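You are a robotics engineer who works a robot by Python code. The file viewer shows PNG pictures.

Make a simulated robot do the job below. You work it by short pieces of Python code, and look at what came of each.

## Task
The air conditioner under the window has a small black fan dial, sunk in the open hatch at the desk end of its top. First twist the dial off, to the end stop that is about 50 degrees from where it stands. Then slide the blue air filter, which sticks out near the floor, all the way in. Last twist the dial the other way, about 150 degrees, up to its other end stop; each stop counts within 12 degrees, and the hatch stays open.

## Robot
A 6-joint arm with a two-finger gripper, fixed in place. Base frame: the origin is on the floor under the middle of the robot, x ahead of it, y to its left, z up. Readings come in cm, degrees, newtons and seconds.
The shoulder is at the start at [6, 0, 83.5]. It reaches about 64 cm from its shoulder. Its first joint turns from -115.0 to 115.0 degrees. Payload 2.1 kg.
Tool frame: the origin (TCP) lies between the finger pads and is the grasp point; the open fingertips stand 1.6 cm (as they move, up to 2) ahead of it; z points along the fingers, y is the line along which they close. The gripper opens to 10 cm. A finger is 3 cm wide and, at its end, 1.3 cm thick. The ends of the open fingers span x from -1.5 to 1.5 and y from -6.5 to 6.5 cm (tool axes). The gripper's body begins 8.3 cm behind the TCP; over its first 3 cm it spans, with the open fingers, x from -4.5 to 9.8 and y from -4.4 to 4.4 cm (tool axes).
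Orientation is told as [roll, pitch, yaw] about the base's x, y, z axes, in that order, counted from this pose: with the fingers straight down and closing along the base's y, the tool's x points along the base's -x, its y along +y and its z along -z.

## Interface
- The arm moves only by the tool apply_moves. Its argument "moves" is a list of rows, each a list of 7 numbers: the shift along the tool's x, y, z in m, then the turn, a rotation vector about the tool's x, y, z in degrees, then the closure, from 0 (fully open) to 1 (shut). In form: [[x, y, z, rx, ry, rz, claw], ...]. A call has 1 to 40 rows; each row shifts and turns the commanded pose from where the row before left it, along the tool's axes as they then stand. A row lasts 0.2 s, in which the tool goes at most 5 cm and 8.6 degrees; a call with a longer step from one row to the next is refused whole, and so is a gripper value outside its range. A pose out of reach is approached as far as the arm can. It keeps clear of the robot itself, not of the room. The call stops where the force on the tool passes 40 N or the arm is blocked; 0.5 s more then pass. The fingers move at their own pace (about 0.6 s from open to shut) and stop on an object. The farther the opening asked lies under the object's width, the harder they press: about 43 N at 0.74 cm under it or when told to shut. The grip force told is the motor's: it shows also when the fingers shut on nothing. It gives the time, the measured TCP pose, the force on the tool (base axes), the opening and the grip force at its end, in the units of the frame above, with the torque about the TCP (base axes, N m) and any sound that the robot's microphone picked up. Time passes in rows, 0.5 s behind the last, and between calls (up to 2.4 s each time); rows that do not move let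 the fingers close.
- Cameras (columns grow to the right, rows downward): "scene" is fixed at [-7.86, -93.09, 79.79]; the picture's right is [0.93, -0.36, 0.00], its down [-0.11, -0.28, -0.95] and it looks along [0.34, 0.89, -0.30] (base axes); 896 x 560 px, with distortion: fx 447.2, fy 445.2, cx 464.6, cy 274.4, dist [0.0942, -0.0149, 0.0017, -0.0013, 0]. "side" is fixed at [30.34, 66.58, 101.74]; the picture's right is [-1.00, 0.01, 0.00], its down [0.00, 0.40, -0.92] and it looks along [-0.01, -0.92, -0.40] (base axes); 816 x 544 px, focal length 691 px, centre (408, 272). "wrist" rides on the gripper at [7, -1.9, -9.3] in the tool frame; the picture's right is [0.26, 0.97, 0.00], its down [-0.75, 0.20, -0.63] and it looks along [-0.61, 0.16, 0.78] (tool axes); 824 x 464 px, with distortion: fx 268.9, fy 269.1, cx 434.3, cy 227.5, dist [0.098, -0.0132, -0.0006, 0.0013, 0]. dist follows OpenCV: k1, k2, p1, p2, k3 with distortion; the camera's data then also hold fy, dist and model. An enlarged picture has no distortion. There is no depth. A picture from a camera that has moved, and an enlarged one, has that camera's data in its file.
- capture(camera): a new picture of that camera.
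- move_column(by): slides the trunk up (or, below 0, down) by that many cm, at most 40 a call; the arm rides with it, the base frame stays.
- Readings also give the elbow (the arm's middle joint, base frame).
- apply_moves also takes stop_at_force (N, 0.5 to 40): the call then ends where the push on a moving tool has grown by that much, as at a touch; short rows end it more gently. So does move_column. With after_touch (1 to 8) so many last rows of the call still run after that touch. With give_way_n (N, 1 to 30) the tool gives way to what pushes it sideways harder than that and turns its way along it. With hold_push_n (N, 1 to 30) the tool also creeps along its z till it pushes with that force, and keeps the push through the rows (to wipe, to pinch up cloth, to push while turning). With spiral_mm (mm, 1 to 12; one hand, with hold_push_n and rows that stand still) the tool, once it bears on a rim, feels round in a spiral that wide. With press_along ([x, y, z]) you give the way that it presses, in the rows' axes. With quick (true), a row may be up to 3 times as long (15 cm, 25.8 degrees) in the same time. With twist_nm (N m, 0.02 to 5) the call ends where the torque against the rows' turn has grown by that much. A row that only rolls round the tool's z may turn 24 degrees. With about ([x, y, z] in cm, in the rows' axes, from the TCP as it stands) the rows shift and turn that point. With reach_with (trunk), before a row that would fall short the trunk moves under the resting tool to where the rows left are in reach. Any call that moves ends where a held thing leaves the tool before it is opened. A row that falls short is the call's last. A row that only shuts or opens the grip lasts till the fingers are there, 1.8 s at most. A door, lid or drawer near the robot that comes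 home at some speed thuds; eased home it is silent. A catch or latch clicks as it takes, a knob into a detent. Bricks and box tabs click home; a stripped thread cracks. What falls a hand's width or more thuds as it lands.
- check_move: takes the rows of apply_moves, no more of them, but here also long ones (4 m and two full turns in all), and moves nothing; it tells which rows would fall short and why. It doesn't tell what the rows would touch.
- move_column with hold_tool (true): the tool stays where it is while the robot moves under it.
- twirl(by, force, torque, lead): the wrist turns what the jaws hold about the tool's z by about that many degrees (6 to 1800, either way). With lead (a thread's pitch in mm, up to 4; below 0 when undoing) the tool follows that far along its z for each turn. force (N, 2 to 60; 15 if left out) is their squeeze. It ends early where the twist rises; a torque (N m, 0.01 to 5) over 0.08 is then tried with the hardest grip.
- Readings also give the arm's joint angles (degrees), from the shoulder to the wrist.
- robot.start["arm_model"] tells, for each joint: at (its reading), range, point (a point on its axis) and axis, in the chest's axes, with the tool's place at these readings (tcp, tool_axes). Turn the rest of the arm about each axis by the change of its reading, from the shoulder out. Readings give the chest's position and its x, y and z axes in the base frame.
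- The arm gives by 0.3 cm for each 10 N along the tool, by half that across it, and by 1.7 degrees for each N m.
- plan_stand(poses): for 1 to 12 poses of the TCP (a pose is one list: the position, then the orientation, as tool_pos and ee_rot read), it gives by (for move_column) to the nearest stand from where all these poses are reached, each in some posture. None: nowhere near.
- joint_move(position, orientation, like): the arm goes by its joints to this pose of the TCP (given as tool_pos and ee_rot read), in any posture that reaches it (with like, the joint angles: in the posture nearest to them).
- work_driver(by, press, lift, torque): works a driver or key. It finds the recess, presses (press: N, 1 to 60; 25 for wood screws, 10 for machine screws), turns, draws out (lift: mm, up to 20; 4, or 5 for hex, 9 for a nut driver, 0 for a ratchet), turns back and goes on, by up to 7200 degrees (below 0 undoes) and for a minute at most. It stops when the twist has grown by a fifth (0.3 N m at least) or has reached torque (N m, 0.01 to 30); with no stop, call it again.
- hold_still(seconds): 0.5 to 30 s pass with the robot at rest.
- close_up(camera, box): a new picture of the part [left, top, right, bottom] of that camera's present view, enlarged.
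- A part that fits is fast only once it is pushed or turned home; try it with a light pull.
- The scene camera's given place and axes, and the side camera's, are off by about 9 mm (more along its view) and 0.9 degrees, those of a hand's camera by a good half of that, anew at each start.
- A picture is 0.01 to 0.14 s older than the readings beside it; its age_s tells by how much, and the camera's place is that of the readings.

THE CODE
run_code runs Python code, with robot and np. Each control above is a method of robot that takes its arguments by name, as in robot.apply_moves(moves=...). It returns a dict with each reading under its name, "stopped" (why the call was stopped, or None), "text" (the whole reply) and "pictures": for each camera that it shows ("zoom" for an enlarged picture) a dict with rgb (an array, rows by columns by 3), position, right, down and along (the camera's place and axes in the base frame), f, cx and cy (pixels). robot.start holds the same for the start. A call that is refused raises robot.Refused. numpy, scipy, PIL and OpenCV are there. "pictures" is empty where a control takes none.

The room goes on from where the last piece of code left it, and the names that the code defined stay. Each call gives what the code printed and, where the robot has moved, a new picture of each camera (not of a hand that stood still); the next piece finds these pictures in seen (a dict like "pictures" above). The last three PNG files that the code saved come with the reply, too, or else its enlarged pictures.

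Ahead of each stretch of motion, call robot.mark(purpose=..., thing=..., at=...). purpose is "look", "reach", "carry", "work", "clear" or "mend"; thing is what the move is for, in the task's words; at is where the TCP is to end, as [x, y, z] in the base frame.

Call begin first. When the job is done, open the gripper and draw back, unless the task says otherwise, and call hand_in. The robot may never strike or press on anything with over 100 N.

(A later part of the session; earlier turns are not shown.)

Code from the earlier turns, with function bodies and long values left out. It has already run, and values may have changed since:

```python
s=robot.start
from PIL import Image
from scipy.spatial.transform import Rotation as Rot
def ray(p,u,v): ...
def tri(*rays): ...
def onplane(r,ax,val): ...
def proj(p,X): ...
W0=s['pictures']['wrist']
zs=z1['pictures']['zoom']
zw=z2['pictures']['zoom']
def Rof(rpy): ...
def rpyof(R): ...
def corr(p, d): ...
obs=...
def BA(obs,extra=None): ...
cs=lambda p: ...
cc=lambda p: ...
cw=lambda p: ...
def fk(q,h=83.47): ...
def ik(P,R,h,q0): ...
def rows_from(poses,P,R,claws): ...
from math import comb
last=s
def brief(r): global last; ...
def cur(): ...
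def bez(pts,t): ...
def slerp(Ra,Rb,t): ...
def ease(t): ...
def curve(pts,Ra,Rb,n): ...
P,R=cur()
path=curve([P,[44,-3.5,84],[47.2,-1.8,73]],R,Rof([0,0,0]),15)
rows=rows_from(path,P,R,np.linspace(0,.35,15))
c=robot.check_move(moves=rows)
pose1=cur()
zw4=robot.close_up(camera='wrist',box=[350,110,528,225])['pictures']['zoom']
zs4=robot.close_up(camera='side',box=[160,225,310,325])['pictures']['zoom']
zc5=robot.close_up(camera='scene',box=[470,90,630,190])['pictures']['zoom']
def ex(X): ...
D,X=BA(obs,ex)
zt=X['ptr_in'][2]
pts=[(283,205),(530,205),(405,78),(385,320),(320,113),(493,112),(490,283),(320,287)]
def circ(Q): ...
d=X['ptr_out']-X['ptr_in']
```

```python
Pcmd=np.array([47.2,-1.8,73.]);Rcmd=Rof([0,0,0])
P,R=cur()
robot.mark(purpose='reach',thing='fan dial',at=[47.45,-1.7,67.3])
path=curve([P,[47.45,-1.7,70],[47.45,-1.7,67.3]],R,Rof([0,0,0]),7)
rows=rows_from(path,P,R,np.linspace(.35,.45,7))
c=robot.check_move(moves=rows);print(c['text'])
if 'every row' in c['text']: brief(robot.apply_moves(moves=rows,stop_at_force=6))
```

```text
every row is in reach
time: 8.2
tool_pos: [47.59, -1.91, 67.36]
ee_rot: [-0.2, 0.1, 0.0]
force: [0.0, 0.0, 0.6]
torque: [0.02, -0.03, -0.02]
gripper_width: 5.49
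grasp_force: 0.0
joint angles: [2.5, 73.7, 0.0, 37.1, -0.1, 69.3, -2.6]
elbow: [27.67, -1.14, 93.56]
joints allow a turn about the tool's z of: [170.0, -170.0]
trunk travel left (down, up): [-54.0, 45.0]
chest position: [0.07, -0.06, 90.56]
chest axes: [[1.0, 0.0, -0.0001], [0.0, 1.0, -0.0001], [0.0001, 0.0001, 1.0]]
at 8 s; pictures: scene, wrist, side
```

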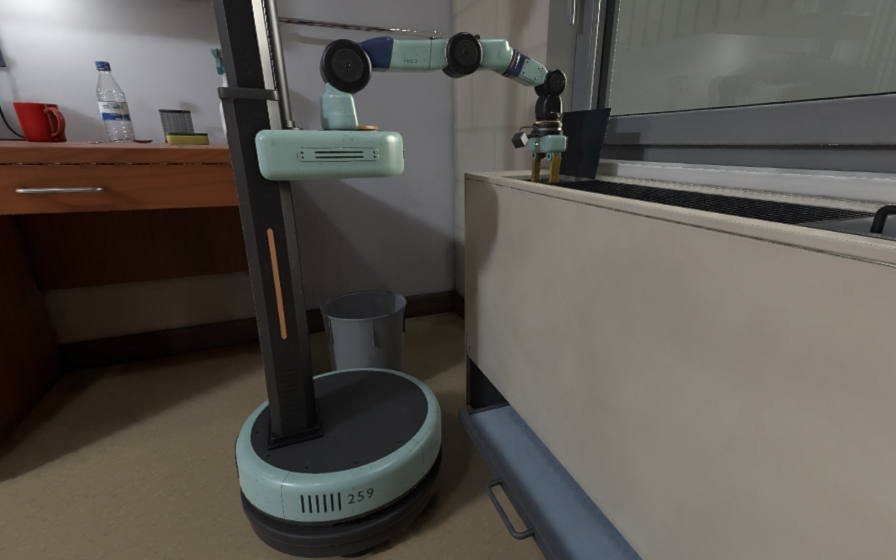

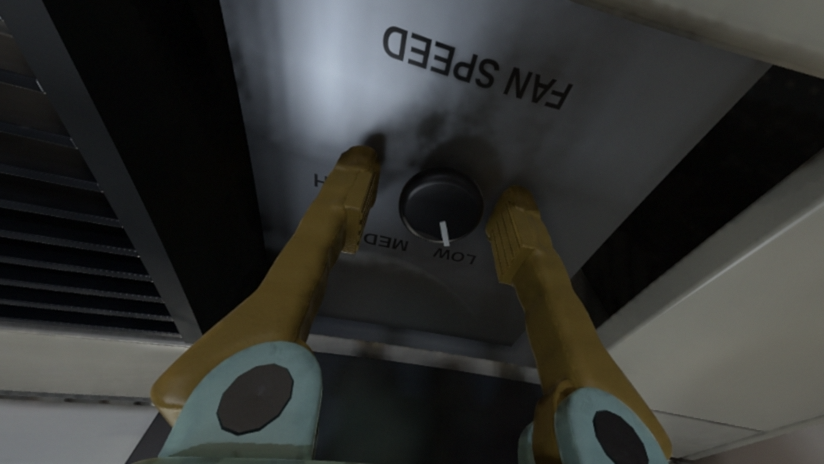

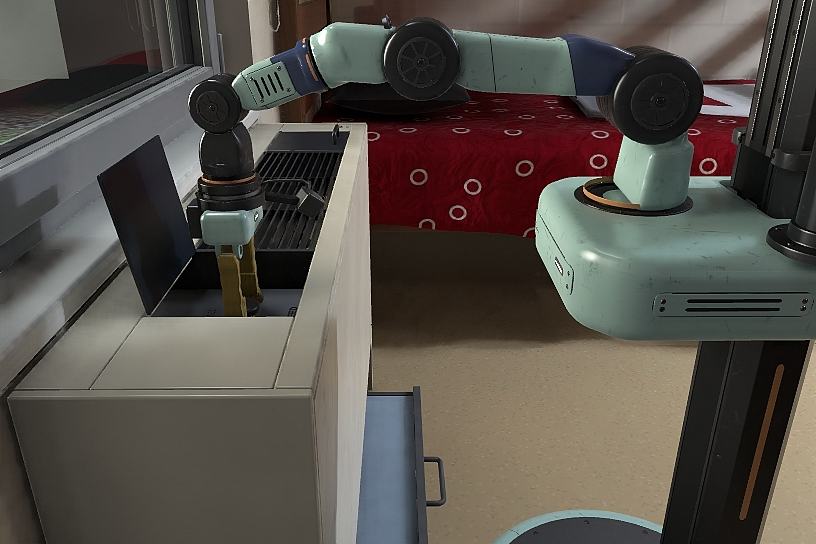

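```python
W2=seen['wrist'];pose2=cur()
zw5=robot.close_up(camera='wrist',box=[320,130,560,290])['pictures']['zoom']
```

```text
at 8 s; pictures: 041_zoom.png
```

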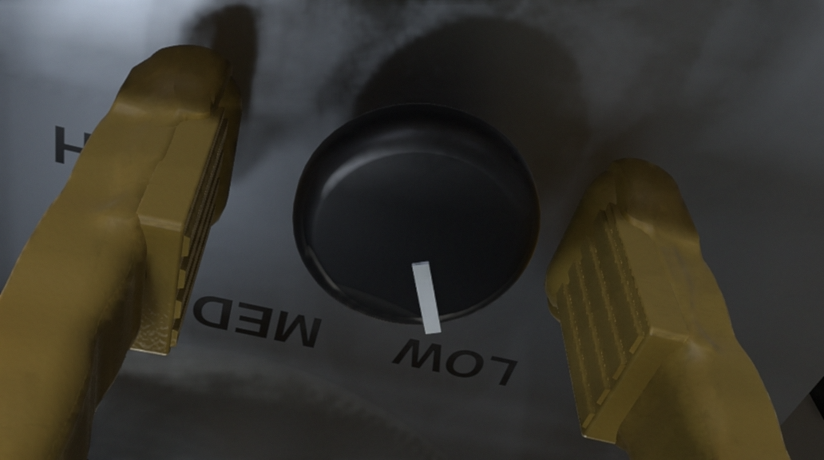

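```python
obs['ptr_in'].append(('w',zw5,420.5,264));obs['ptr_out'].append(('w',zw5,433,333))
obs['D'].append(('w',zw5,211,313));obs['E'].append(('w',zw5,253,321));obs['O'].append(('w',zw5,463,363))
D,X=BA(obs,ex)
zt=X['ptr_in'][2]
pts=[(293,215),(540,215),(415,102),(400,323),(330,134),(503,135),(505,285),(327,292)]
for dz in (.4,.6,.8): print(dz,circ([onplane(ray(cw(zw5),*p),2,zt-dz) for p in pts]))
zp=pose2[0][2]+2.2
Q=[onplane(ray(cw(zw5),*p),2,zp) for p in [(183,225),(168,353),(651,328),(584,436)]]
print(Q,np.mean(Q,0))
```

```text
cost 26.43825951021194
[[ 0.71  0.91 -0.87  0.03  0.03 -0.08]
 [-0.04  0.08  1.22  0.25  0.44  0.21]
 [-0.02  0.24  0.04  0.51 -0.57 -1.04]]
ptr_in [47.8  -1.55 67.08]
ptr_out [49.1  -0.95 67.11]
lid_top_m [ 57.1  -10.15  84.26]
lid_top_p [56.97  6.81 84.25]
lid_bot_m [ 54.65 -10.27  70.13]
lid_bot_p [54.54  6.74 70.09]
ac_corner [36.86 20.21 69.98]
h_root_p [ 25.49 -27.52  14.97]
h_cor_p [ 22.43 -28.02  15.1 ]
h_cor_m [ 22.58 -39.34  15.19]
f_p_out [25.48 -4.52 16.59]
f_p_in [26.98 -4.38 16.39]
f_m_in [ 27.23 -62.94  16.39]
D [51.72 -4.76 64.91]
E [51.71 -3.91 64.91]
O [51.7   0.57 64.85]
H [48.67 -5.57 64.84]
tip_p [46.97  2.17 71.24]
tip_m [47.06 -5.8  71.2 ]
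0.4 (array([47.37, -1.79]), np.float64(1.9736273520489993))
0.6 (array([47.5 , -1.75]), np.float64(2.012979605402077))
0.8 (array([47.64, -1.71]), np.float64(2.05233185875484))
[array([46.22, -4.81, 69.56]), array([48.26, -4.79, 69.56]), array([46.16,  0.86, 69.56]), array([48.23,  0.9 , 69.56])] [47.22 -1.96 69.56]
at 8 s; pictures: none, as the robot has not moved
```

```python
P,R=cur()
robot.mark(purpose='reach',thing='fan dial',at=[47.5,-1.72,67.25])
rows=rows_from([([47.5,-1.72,67.25],R)],P,R,.55)+[[0,0,0,0,0,0,.67]]
brief(robot.apply_moves(moves=rows))
```

```text
time: 8.9
tool_pos: [47.61, -1.76, 67.16]
ee_rot: [-0.2, 0.0, 0.0]
force: [1.0, -0.5, -0.3]
torque: [0.0, -0.02, 0.04]
gripper_width: 3.37
grasp_force: 2.5
joint angles: [2.3, 73.2, 0.0, 38.5, -0.1, 68.4, -2.3]
elbow: [27.93, -0.84, 93.94]
joints allow a turn about the tool's z of: [170.0, -170.0]
trunk travel left (down, up): [-54.0, 45.0]
chest position: [0.07, -0.08, 90.56]
chest axes: [[1.0, -0.0001, -0.0002], [0.0001, 1.0, 0.0001], [0.0002, -0.0001, 1.0]]
at 9 s; pictures: scene, wrist, side
```

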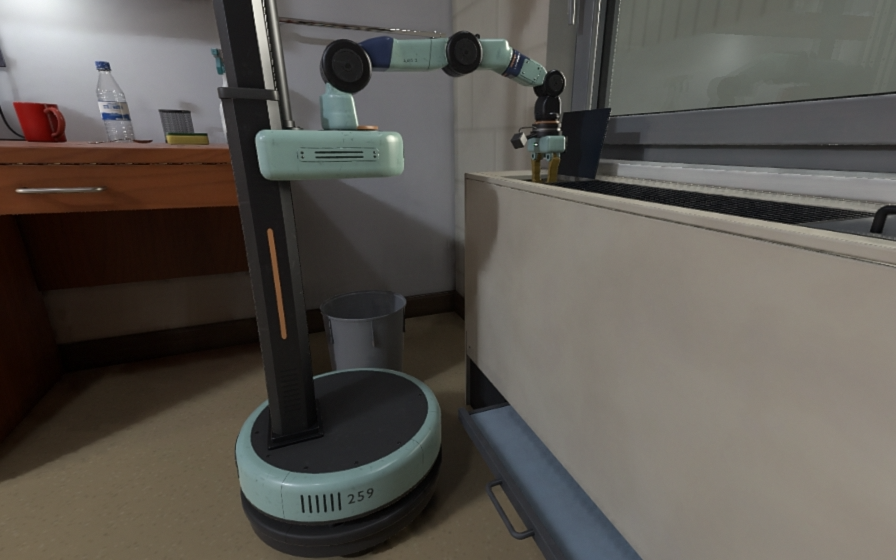

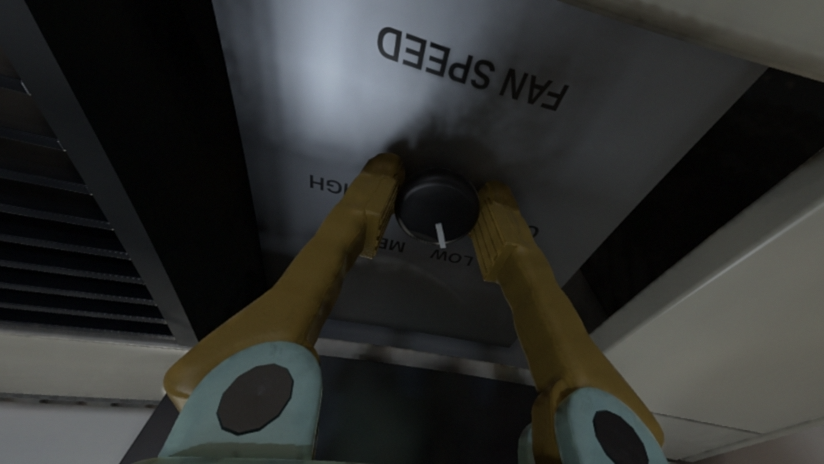

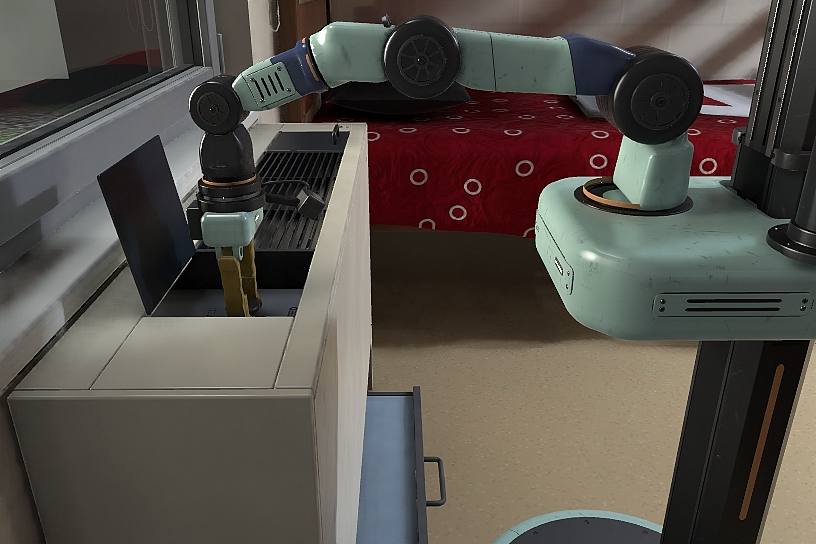

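```python
robot.mark(purpose='work',thing='fan dial',at=[47.6,-1.75,67.2])
G=.72
steps=[3,6,8,8,8,6,4,3,2,2,1.5,1.5]
rows=[[0,0,0,0,0,0,G]]+[[0,0,0,0,0,-a,G] for a in steps]
c=robot.check_move(moves=rows);print(c['text'])
if 'every row' in c['text']: brief(robot.apply_moves(moves=rows,twist_nm=0.35))
zw6=robot.close_up(camera='wrist',box=[320,130,560,290])['pictures']['zoom']
```

```text
every row is in reach
time: 12.4
tool_pos: [47.62, -1.8, 67.15]
ee_rot: [-0.2, 0.1, 50.3]
force: [1.2, -1.2, 0.0]
torque: [-0.03, -0.01, -0.02]
gripper_width: 3.37
grasp_force: 24.0
joint angles: [2.3, 73.1, 0.0, 38.8, -0.2, 68.1, -52.4]
elbow: [27.92, -0.62, 94.08]
joints allow a turn about the tool's z of: [220.0, -120.0]
trunk travel left (down, up): [-53.9, 45.1]
chest position: [0.07, -0.08, 90.57]
chest axes: [[1.0, 0.0001, -0.0001], [-0.0001, 1.0, 0.0001], [0.0001, -0.0001, 1.0]]
stopped in row 13: the torque grew by the amount asked; the commanded pose is now the measured one
at 12 s; pictures: scene, wrist, side, 046_zoom.png
```

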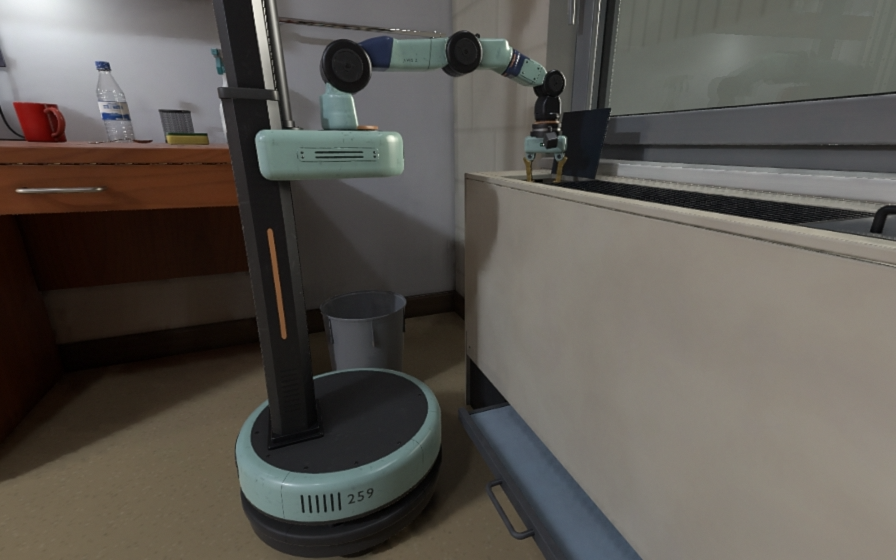

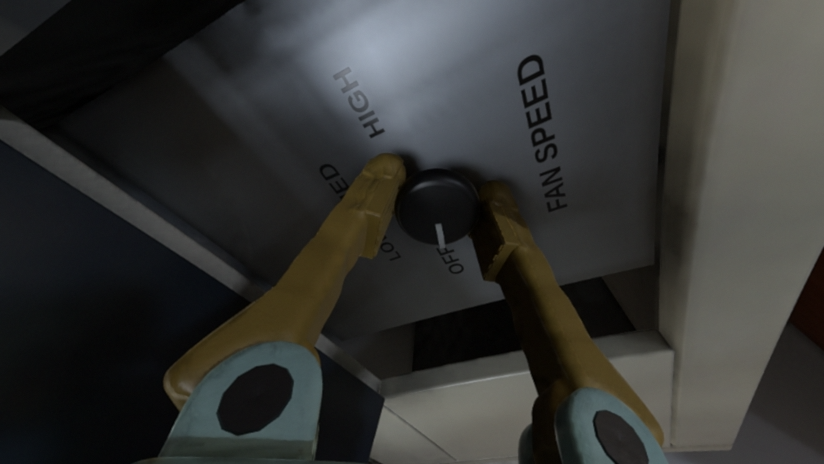

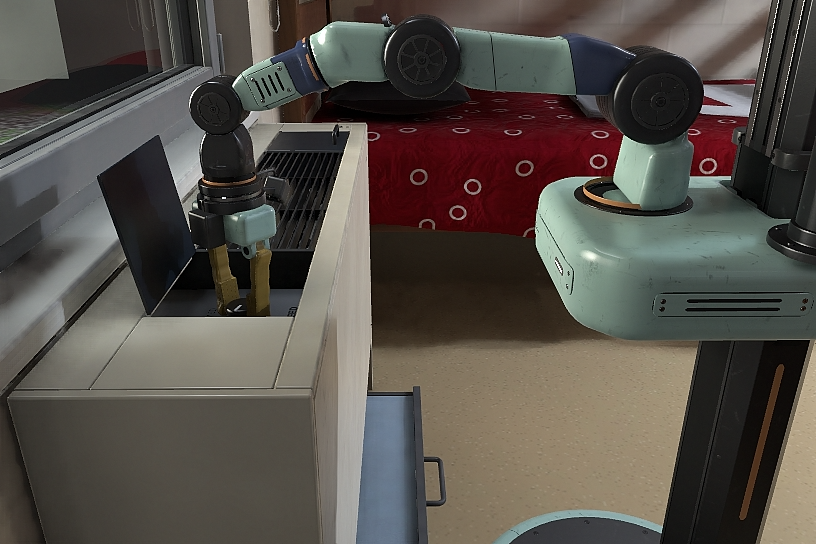

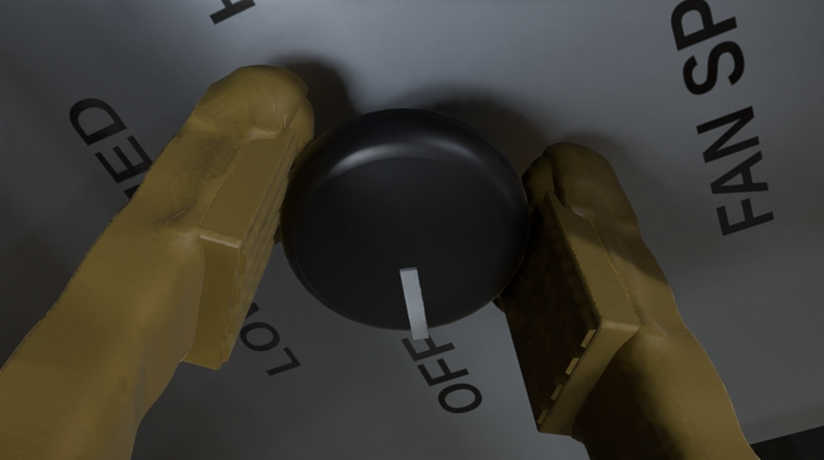

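```python
DIAL=np.array(last['tool_pos'])
a=onplane(ray(cw(zw6),408,269),2,67.1);b=onplane(ray(cw(zw6),420.5,339),2,67.1);print('pointer',np.degrees(np.arctan2(*(b-a)[[1,0]])),a,b)
from scipy.interpolate import CubicSpline,PchipInterpolator
def hand_pts(w):
    Q=[]
    for x in (-1.5,1.5):
        for sy in (-1,1):
            for z in (2,0,-2,-4): Q.append([x,sy*(w/2+1.5),z])
            Q.append([x,sy*5,-7])
    for x in (-4.5,9.8):
        for y in (-4.6,4.6):
            for z in (-8.3,-13): Q.append([x,y,z])
    return np.array(Q)
def boxd(Q,lo,hi): return np.linalg.norm(np.maximum(0,np.maximum(np.array(lo)-Q,Q-np.array(hi))),axis=1).min()
boxes={'front':([36.8,-85,17.8],[40.2,21,70.3]),'grille':([40,-85,18],[65,-9.8,70.3]),'top':([40,7,18],[65,21,70.3]),'lid':([54.4,-10.4,60],[60,7,75]),'lid2':([55.2,-10.4,75],[60,7,85])}
def clear(path,claws,h):
    q=last['joint angles']
    for (p,r),c in zip(path,claws):
        Q=hand_pts(10*(1-c))@r.T+p;d={k:boxd(Q,*v) for k,v in boxes.items()};k=min(d,key=d.get)
        q,e=ik(np.array(p),r,h,q);print(np.array(p),rpyof(r),k,round(d[k],1),q.round(0),e)
def spline(keys):
    # keys: (row index, x,y,z,roll,pitch,yaw,claw)
    K=np.array(keys,float);f=PchipInterpolator(K[:,0],K[:,1:]);V=f(np.arange(1,int(K[-1,0])+1))
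    return [(v[:3],Rof(v[3:6])) for v in V],np.clip(V[:,6],0,1)
P,R=cur()
path,cl=spline([(0,*P,*last['ee_rot'],.45),(1,47.6,-1.8,68,0,0,50,.45),(2,47.4,-1.8,70,0,0,50,.45),(4,45,-3.5,74.8,0,-2,47,.45),(7,36,-12,76,0,-11,35,.6),(10,26.5,-22,72.5,0,-22,21,.8),(13,20,-29.5,63,0,-33,8,1),(15,17.9,-32.3,57,0,-38.5,2,1),(17,17.3,-33,54.6,0,-40,0,1)])
clear(path,cl,90.56)
rows=[[0,0,0,0,0,0,.45]]+rows_from(path,P,R,cl)
print(np.linalg.norm(np.array(rows)[:,:3],axis=1)*100,np.linalg.norm(np.array(rows)[:,3:6],axis=1))
print(robot.check_move(moves=rows)['text'])
for z in (15,20): print('base rim',circ([onplane(ray(cw(W0),*p),2,z) for p in [(476,5),(490,35),(530,60),(570,57),(610,35)]]))
```

```text
pointer 74.24242844120695 [47.58 -1.29 67.1 ] [47.98  0.14 67.1 ]
[47.6 -1.8 68. ] [ 0.  0. 50.] lid2 1.2 [  2.  72.   0.  38.   0.  69. -52.] 0.0
[47.4 -1.8 70. ] [ 0.  0. 50.] lid2 1.4 [  2.  68.   0.  41.   0.  71. -53.] 0.0
[46.54 -2.33 72.76] [ 0.   -0.64 49.03] front 2.2 [  4.  60.   0.  49.   1.  70. -53.] 0.0
[45.  -3.5 74.8] [-0. -2. 47.] front 2.6 [  6.  51.   0.  61.   2.  66. -54.] 0.0
[42.61 -5.58 75.43] [ 0.   -4.25 43.9 ] front 3.0 [ 11.  43.   0.  77.   4.  58. -57.] 0.0
[39.33 -8.72 75.85] [ 0.   -7.52 39.56] grille 3.4 [ 19.  34.   0.  92.   8.  51. -63.] 0.0
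[ 36. -12.  76.] [  0. -11.  35.] front 3.5 [ 28.  28.   0. 102.  14.  45. -73.] 0.0
[ 32.74 -15.32  75.47] [  0.   -14.5   30.45] front 3.7 [ 39.  26.   0. 110.  21.  42. -85.] 0.0
[ 29.42 -18.82  74.17] [ -0.   -18.25  25.67] front 4.9 [  52.   27.    0.  113.   29.   39. -100.] 0.0
[ 26.5 -22.   72.5] [  0. -22.  21.] front 7.5 [  63.   31.    0.  113.   37.   39. -113.] 0.0
[ 23.98 -24.82  69.96] [  0.   -25.79  16.41] front 10.1 [  72.   39.    0.  111.   44.   39. -126.] 0.0
[ 21.73 -27.41  66.45] [  0.   -29.58  11.93] front 12.5 [  80.   50.    0.  105.   51.   39. -136.] 0.0
[ 20.  -29.5  63. ] [  0. -33.   8.] front 14.3 [  86.   60.    0.   96.   56.   41. -143.] 0.0
[ 18.72 -31.2   59.66] [ -0.   -36.23   4.5 ] front 15.6 [  90.   71.    0.   86.   59.   44. -146.] 0.0
[ 17.9 -32.3  57. ] [  0.  -38.5   2. ] front 16.4 [  93.   80.    0.   77.   60.   46. -146.] 0.0
[ 17.48 -32.79  55.45] [ -0.   -39.54   0.62] front 16.9 [  94.   85.    0.   71.   60.   47. -146.] 0.0
[ 17.3 -33.   54.6] [  0. -40.   0.] front 17.1 [  95.   88.    0.   68.   60.   48. -146.] 0.0
[0.   0.85 2.01 2.94 2.81 3.23 4.55 4.68 4.68 5.   4.63 4.56 4.91 4.39
 3.96 2.99 1.68 0.89] [0.   0.37 0.   1.16 2.44 3.82 5.45 5.73 5.74 6.08 5.99 5.95 5.87 5.21
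 4.77 3.37 1.73 0.77]
every row is in reach
base rim (array([-0.86, -0.23]), np.float64(22.387202894042673))
base rim (array([ 0.14, -1.62]), np.float64(21.082067283293743))
at 12 s; pictures: scene, wrist, side
```

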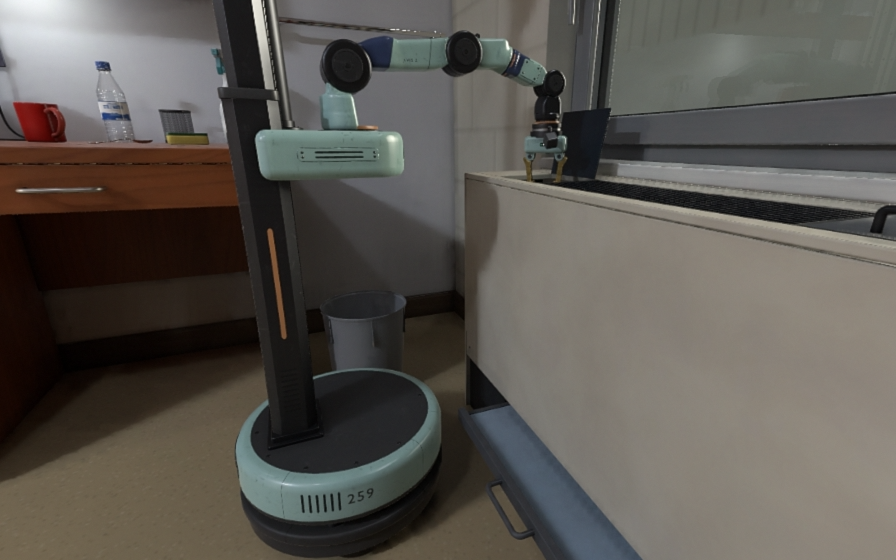

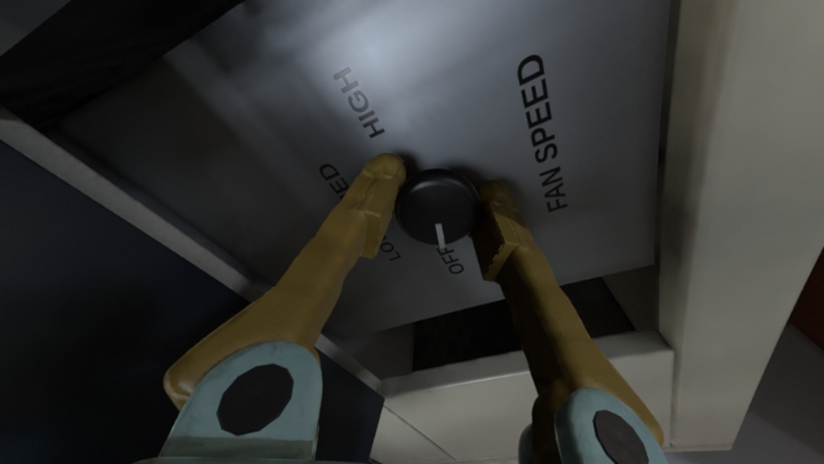

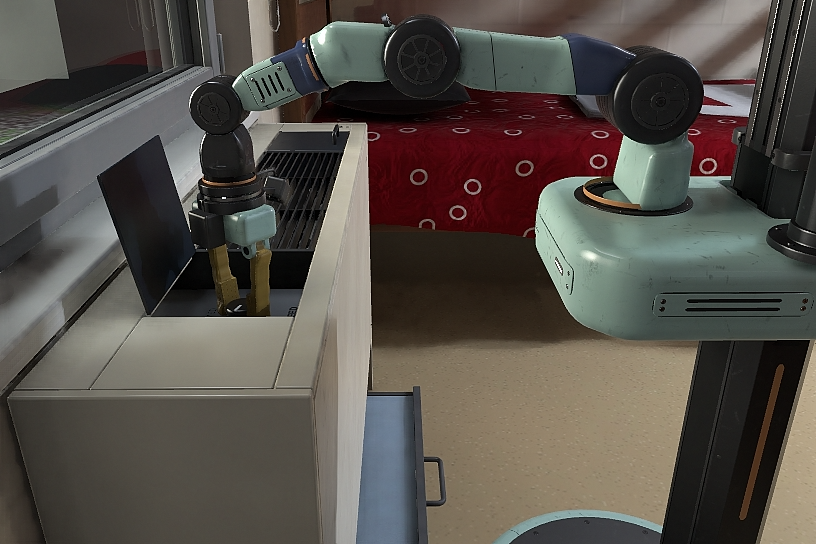

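```python
def go(rows,**kw):
    c=robot.check_move(moves=rows)
    assert 'every row' in c['text'],c['text']
    r=robot.apply_moves(moves=rows,**kw);brief(r);return r
P,R=cur()
robot.mark(purpose='clear',thing='fan dial',at=[46.3,-2.4,73.8])
path,cl=spline([(0,*P,*last['ee_rot'],.45),(1,47.6,-1.8,68,0,0,50,.45),(2,47.45,-1.8,70,0,0,50,.45),(3,47,-2,72.4,0,0,49.5,.45),(4,46.3,-2.4,73.8,0,-1,49,.45)])
r=go([[0,0,0,0,0,0,.45]]+rows_from(path,P,R,cl))
assert not r['stopped']
zw7=robot.close_up(camera='wrist',box=[320,90,560,250])['pictures']['zoom']
P,R=cur()
robot.mark(purpose='reach',thing='blue air filter',at=[17.8,-33,14.6])
path,cl=spline([(0,*P,*last['ee_rot'],.45),(1,45.4,-3.1,74.5,0,-2,48,.45),(2,43.4,-5,75.3,0,-4,45,.47),(4,36.8,-11.2,76,0,-10.5,36,.6),(7,27.5,-21,73,0,-21,22,.8),(10,20.8,-28.6,64,0,-32,9,1),(12,18.5,-31.9,57.5,0,-38,2.5,1),(14,17.8,-33,54.6,0,-40,0,1)])
r=go(rows_from(path,P,R,cl))
assert not r['stopped']
```

```text
time: 14.3
tool_pos: [46.1, -2.21, 73.9]
ee_rot: [0.0, -1.1, 48.9]
force: [-0.2, 0.2, -0.7]
torque: [0.01, -0.02, -0.04]
gripper_width: 5.48
grasp_force: 0.1
joint angles: [3.7, 57.4, 0.0, 52.0, 0.9, 70.0, -52.9]
elbow: [26.17, -1.53, 99.66]
joints allow a turn about the tool's z of: [220.0, -120.0]
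trunk travel left (down, up): [-53.9, 45.1]
chest position: [0.07, -0.06, 90.56]
chest axes: [[1.0, -0.0001, -0.0001], [0.0001, 1.0, -0.0001], [0.0001, 0.0001, 1.0]]
time: 17.6
tool_pos: [17.89, -33.03, 54.46]
ee_rot: [0.0, -39.8, 0.0]
force: [-0.9, -0.2, 0.0]
torque: [0.02, -0.01, 0.04]
gripper_width: 0.0
grasp_force: 40.1
joint angles: [93.8, 86.9, 0.0, 68.6, 60.8, 47.0, -145.6]
elbow: [4.27, -22.01, 88.74]
joints allow a turn about the tool's z of: [310.0, -20.0]
trunk travel left (down, up): [-53.9, 45.1]
chest position: [0.06, -0.07, 90.56]
chest axes: [[1.0, 0.0, 0.0], [0.0, 1.0, 0.0], [0.0, 0.0, 1.0]]
at 18 s; pictures: scene, wrist, side, 052_zoom.png
```

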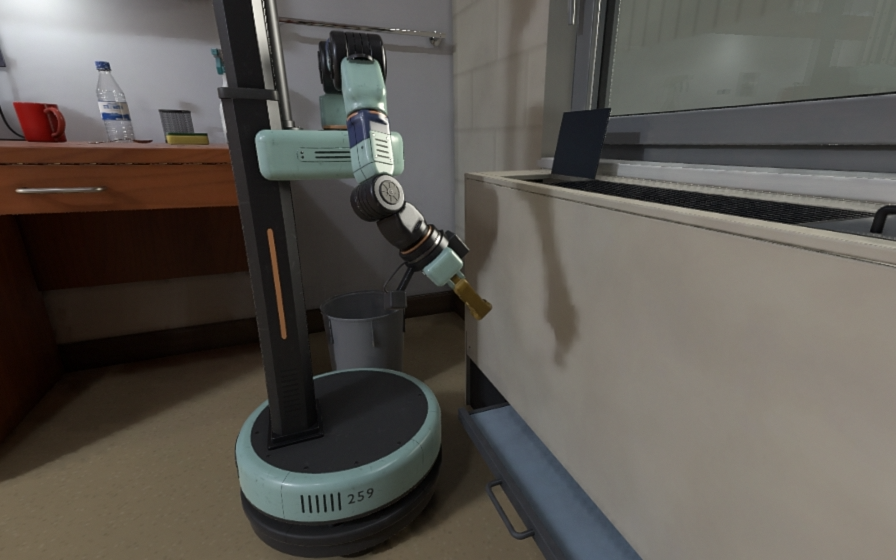

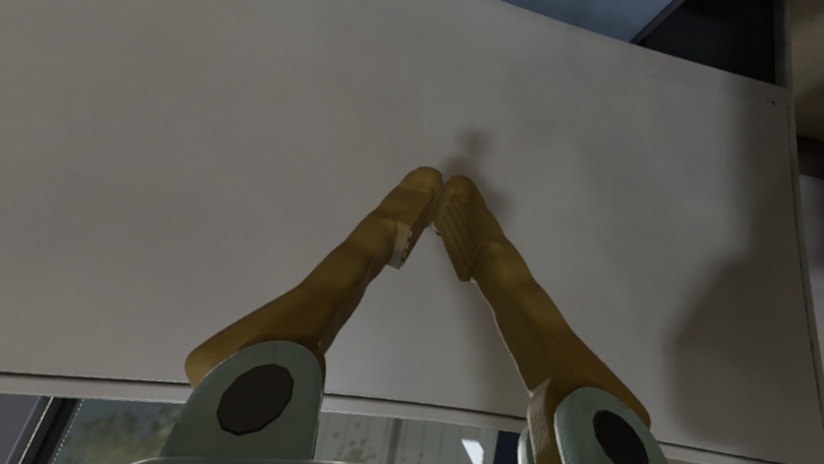

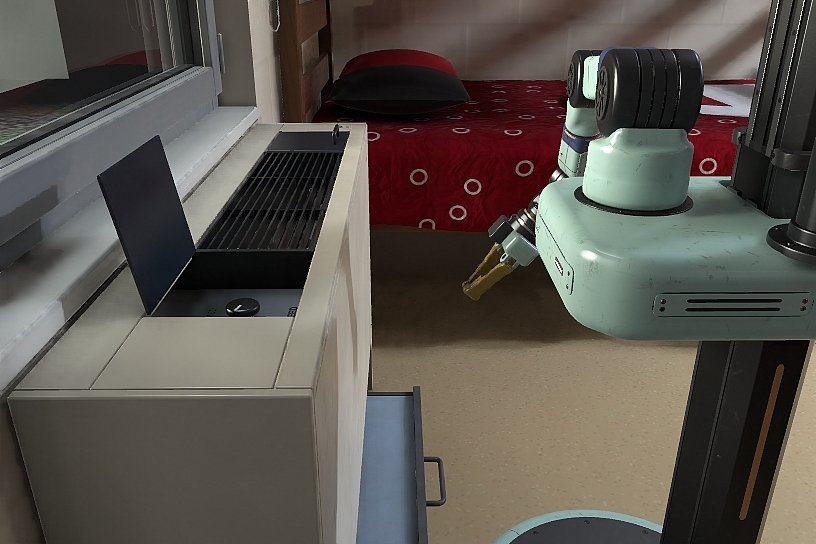

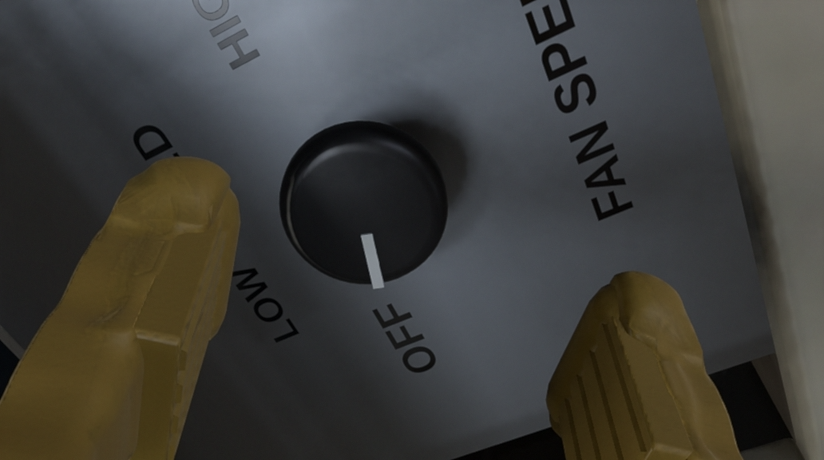

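```python
robot.mark(purpose='reach',thing='blue air filter',at=[17.9,-33,14.5])
brief(robot.move_column(by=-40))
zc6=robot.close_up(camera='scene',box=[420,450,580,550])['pictures']['zoom']
zs6=robot.close_up(camera='side',box=[380,420,530,520])['pictures']['zoom']
```

```text
time: 23.8
tool_pos: [17.88, -32.99, 14.51]
ee_rot: [0.0, -39.8, 0.0]
force: [-0.5, -0.4, -0.7]
torque: [0.02, -0.02, 0.01]
gripper_width: 0.0
grasp_force: 40.3
joint angles: [93.8, 87.7, 0.0, 67.5, 60.5, 47.1, -145.2]
elbow: [4.71, -22.08, 48.58]
trunk travel left (down, up): [-13.9, 85.1]
chest position: [0.08, 0.06, 50.76]
chest axes: [[1.0, 0.0, 0.0], [0.0, 1.0, 0.0001], [0.0, -0.0001, 1.0]]
at 24 s; pictures: scene, wrist, side, 057_zoom.png, 058_zoom.png
```

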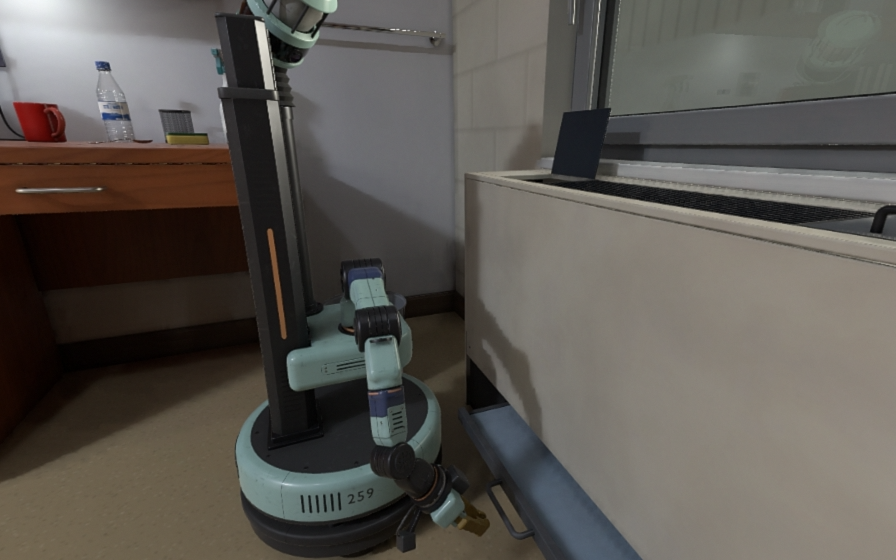

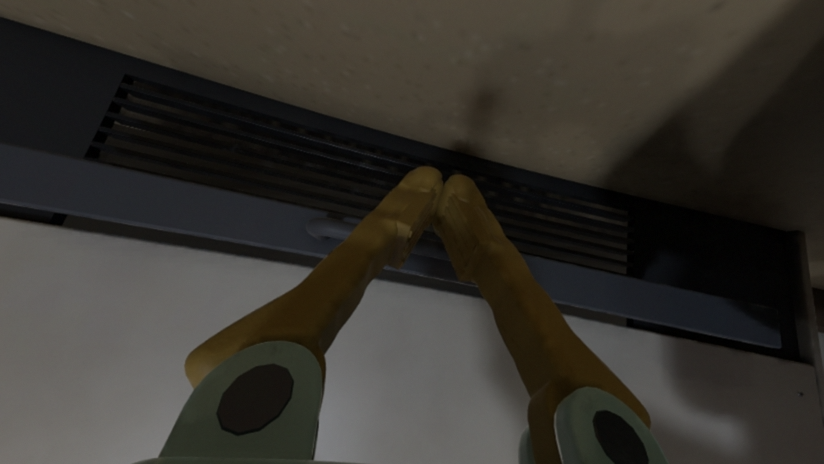

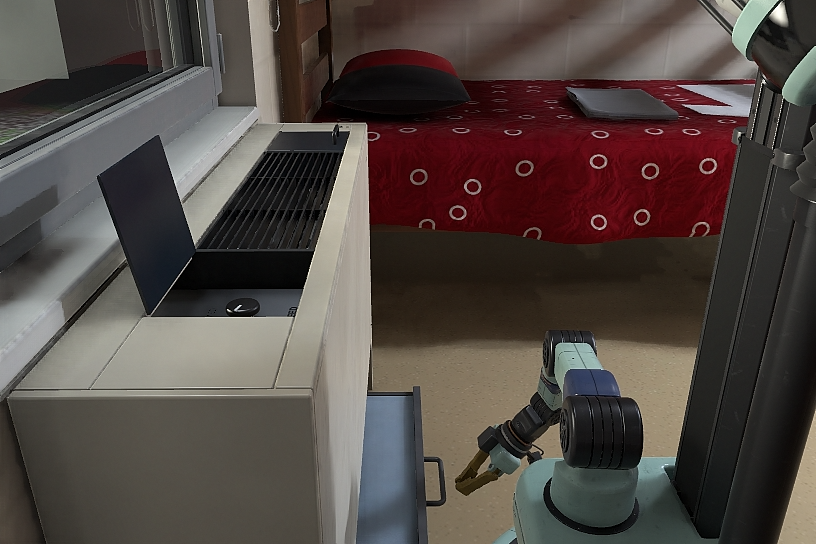

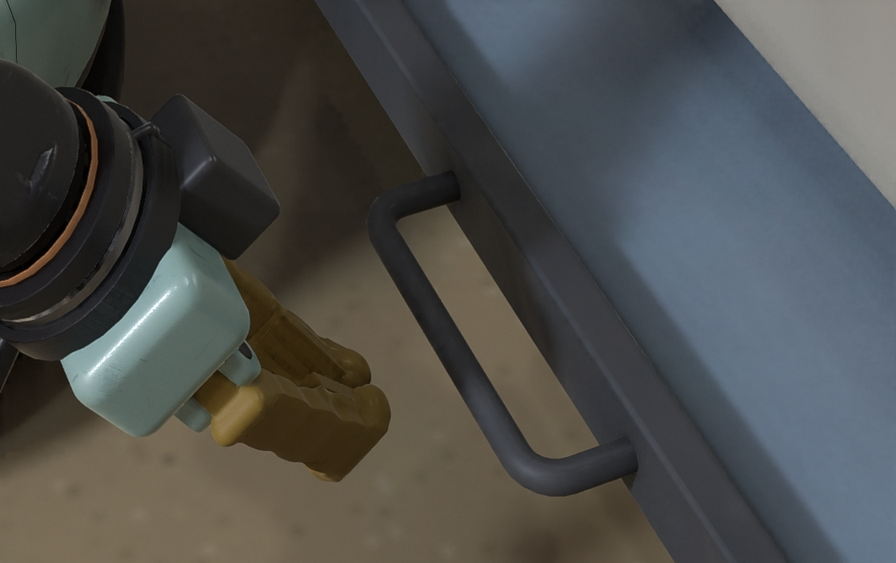

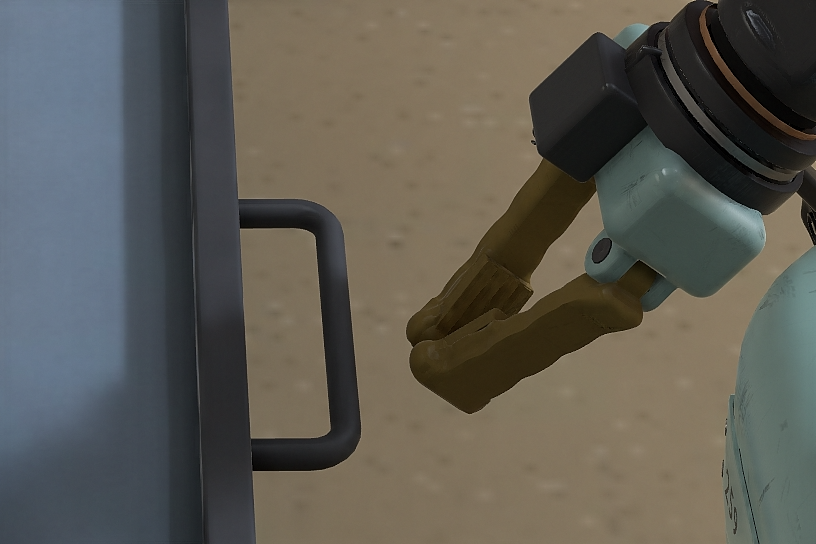

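```python
W3=seen['wrist'];pose3=cur()
def bright(p,name,g=.55):
    Image.fromarray((255*(p['rgb']/255.)**g).astype('uint8')).save(name)
zw8=robot.close_up(camera='wrist',box=[280,160,540,306])['pictures']['zoom'];bright(zw8,'a.png');bright(W3,'b.png')
print('handle corner',onplane(ray(cw(W3),318,228),0,22.5))
print('plate',[onplane(ray(cw(W3),*p),0,25.5) for p in [(100,162),(100,220),(778,307),(781,348)]])
print('panel bottom',[onplane(ray(cw(W3),*p),0,37) for p in [(30,221),(700,342),(800,362)]])
print('kick floor',[onplane(ray(cw(W3),*p),2,0) for p in [(100,47),(600,188)]])
P,R=cur()
for x in (33,35,37):print(x,robot.check_move(moves=rows_from([([x,-33,14.5],R)],P,R,1))['text'])
```

```text
handle corner [ 22.5  -38.76  15.45]
plate [array([ 25.5 , -51.09,  13.92]), array([ 25.5 , -49.95,  17.03]), array([25.5 , -3.52, 13.34]), array([25.5 , -3.64, 16.43])]
panel bottom [array([ 37.  , -63.21,  17.81]), array([37.  ,  4.48, 17.17]), array([37.  , 17.8 , 16.94])]
kick floor [array([ 38.83, -66.46,   0.  ]), array([37.85, -8.64,  0.  ])]
33 every row is in reach
35 every row is in reach
37 every row is in reach
at 24 s; pictures: scene, wrist, side, a.png, b.png
```

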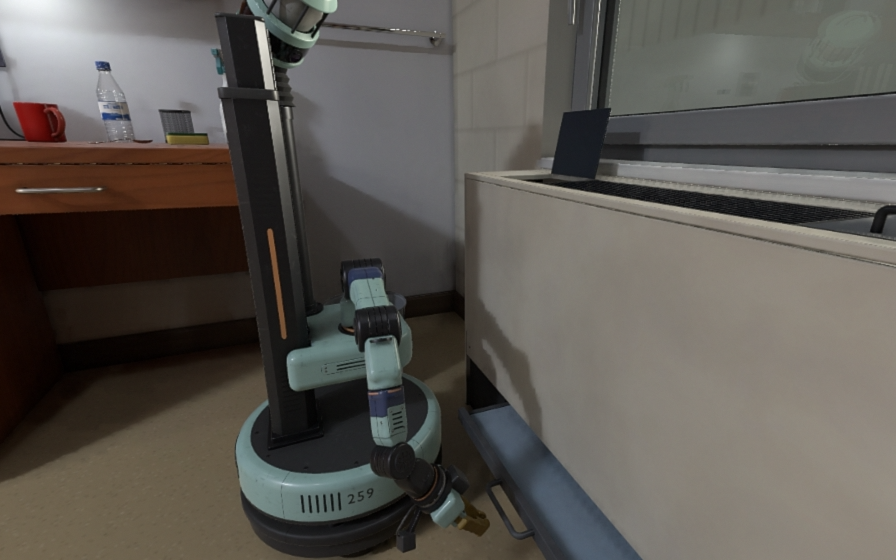

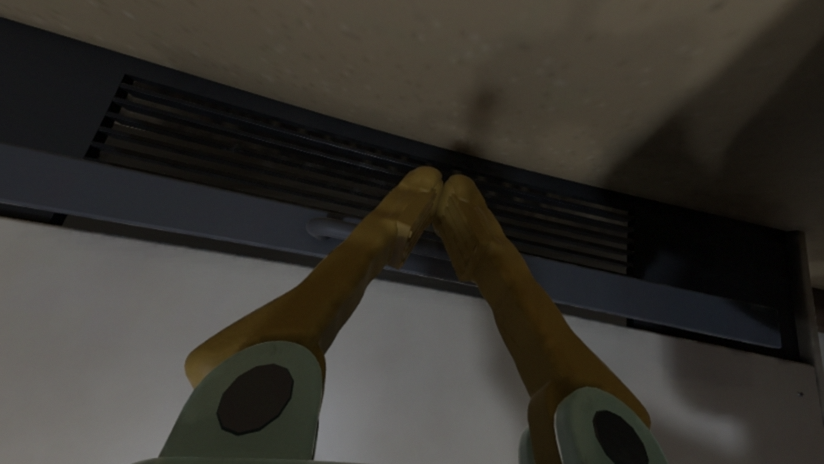

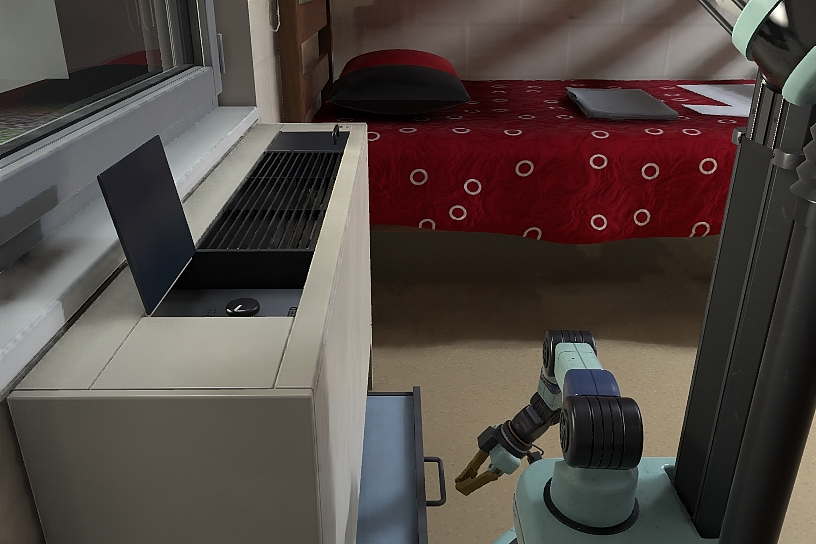

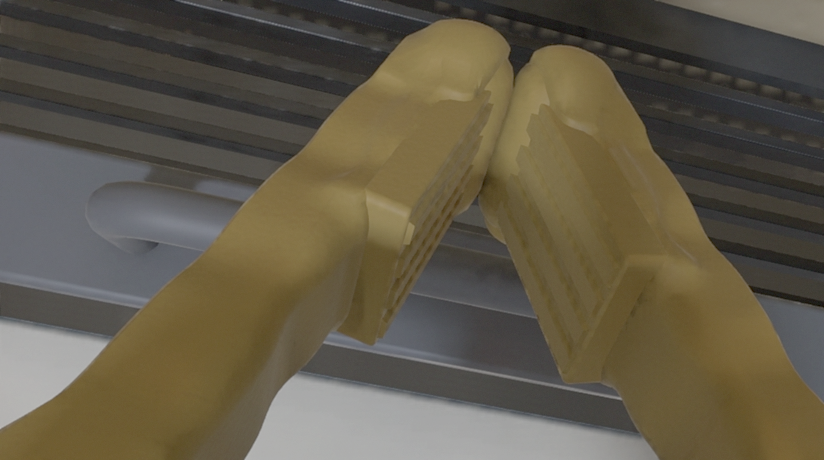

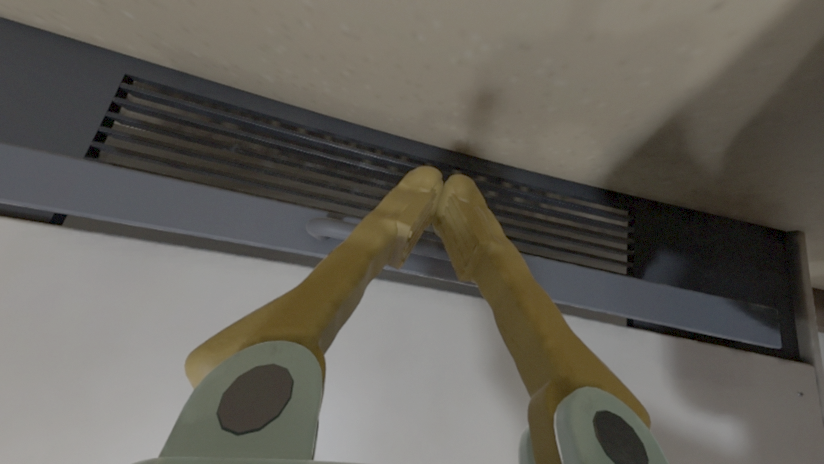

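```python
P,R=cur()
robot.mark(purpose='work',thing='blue air filter',at=[32.5,-33,14.5])
xs=list(np.linspace(P[0],30,13)[1:])+list(np.arange(30.3,35.2,.3))
r=go(rows_from([([x,P[1],P[2]],R) for x in xs],P,R,1),stop_at_force=20)
zc7=robot.close_up(camera='scene',box=[440,340,760,560])['pictures']['zoom']
W4=robot.capture(camera='wrist')['pictures']['wrist'];bright(W4,'a.png');bright(zc7,'b.png',.7)
```

```text
time: 32.0
tool_pos: [33.14, -33.04, 14.29]
ee_rot: [0.0, -39.7, 0.1]
force: [-6.1, -2.8, 0.1]
torque: [0.02, 0.01, 0.04]
gripper_width: 0.0
grasp_force: 37.8
joint angles: [68.4, 93.9, 0.0, 51.4, 67.7, 39.9, -124.7]
elbow: [13.86, -20.27, 46.13]
joints allow a turn about the tool's z of: [290.0, -40.0]
trunk travel left (down, up): [-14.1, 84.9]
chest position: [0.12, 0.04, 50.76]
chest axes: [[1.0, 0.0007, -0.0004], [-0.0007, 1.0, 0.0005], [0.0004, -0.0005, 1.0]]
stopped in row 26: the force on the tool changed by as much as was asked; the commanded pose now lies on the row's line, as far along as the tool got
at 32 s; pictures: scene, wrist, side, a.png, b.png
```

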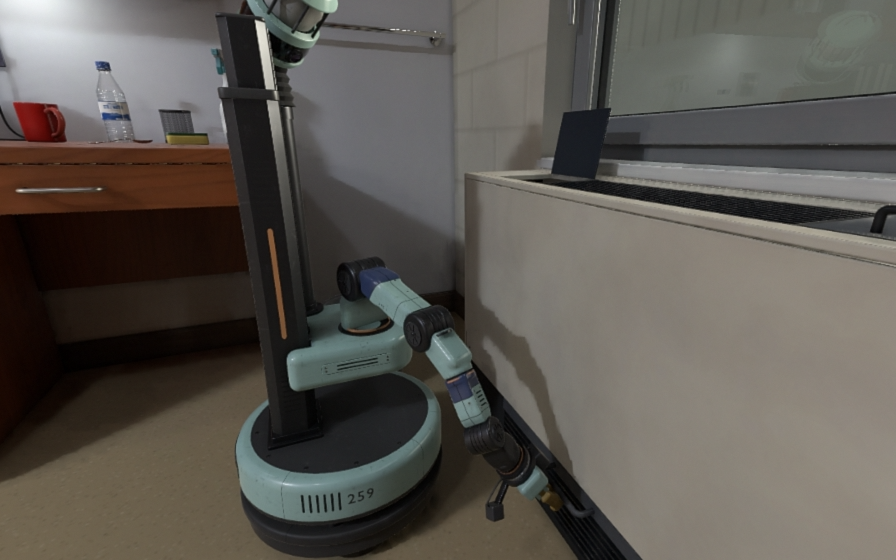

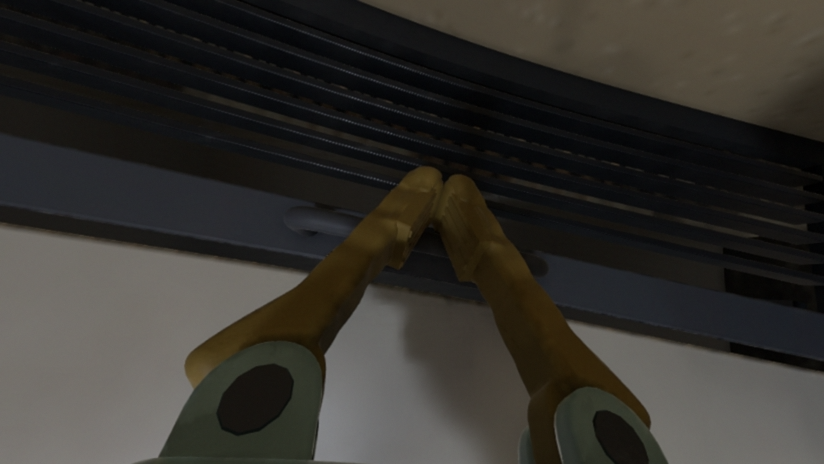

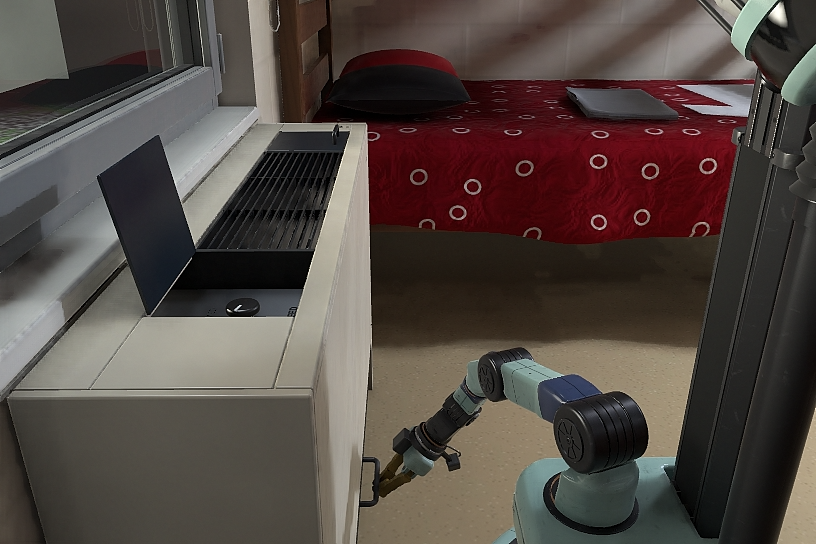

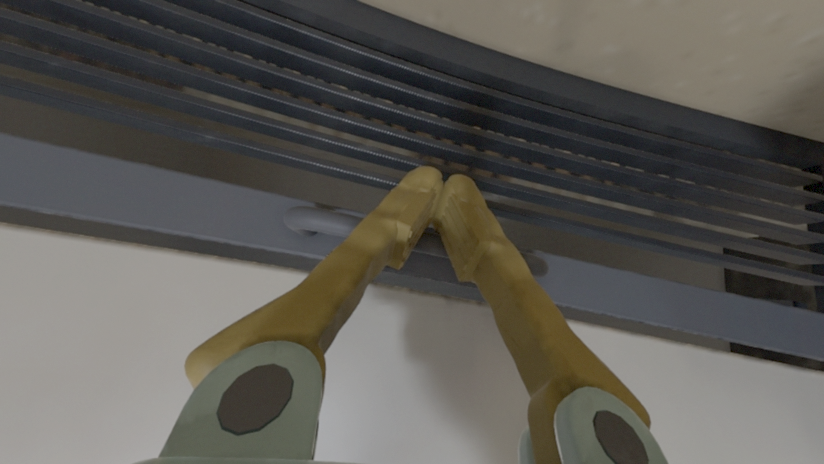

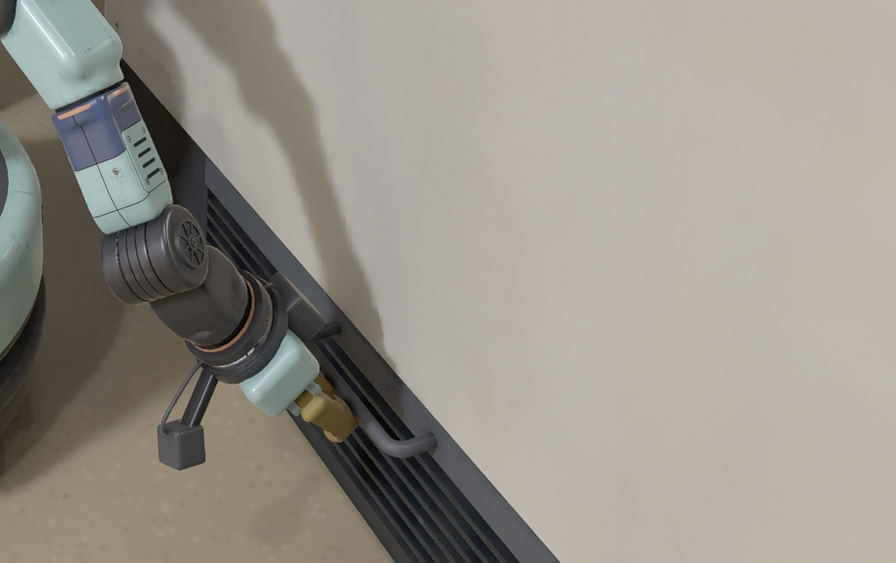

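```python
zs7=robot.close_up(camera='side',box=[320,420,470,520])['pictures']['zoom']
print('root now',onplane(ray(cc(zc7),434,441),2,15.2),'before',onplane(ray(cc(zc6),632,454),2,15.2))
```

```text
root now [ 37.5  -39.71  15.2 ] before [ 25.5  -39.66  15.2 ]
at 32 s; pictures: 070_zoom.png
```

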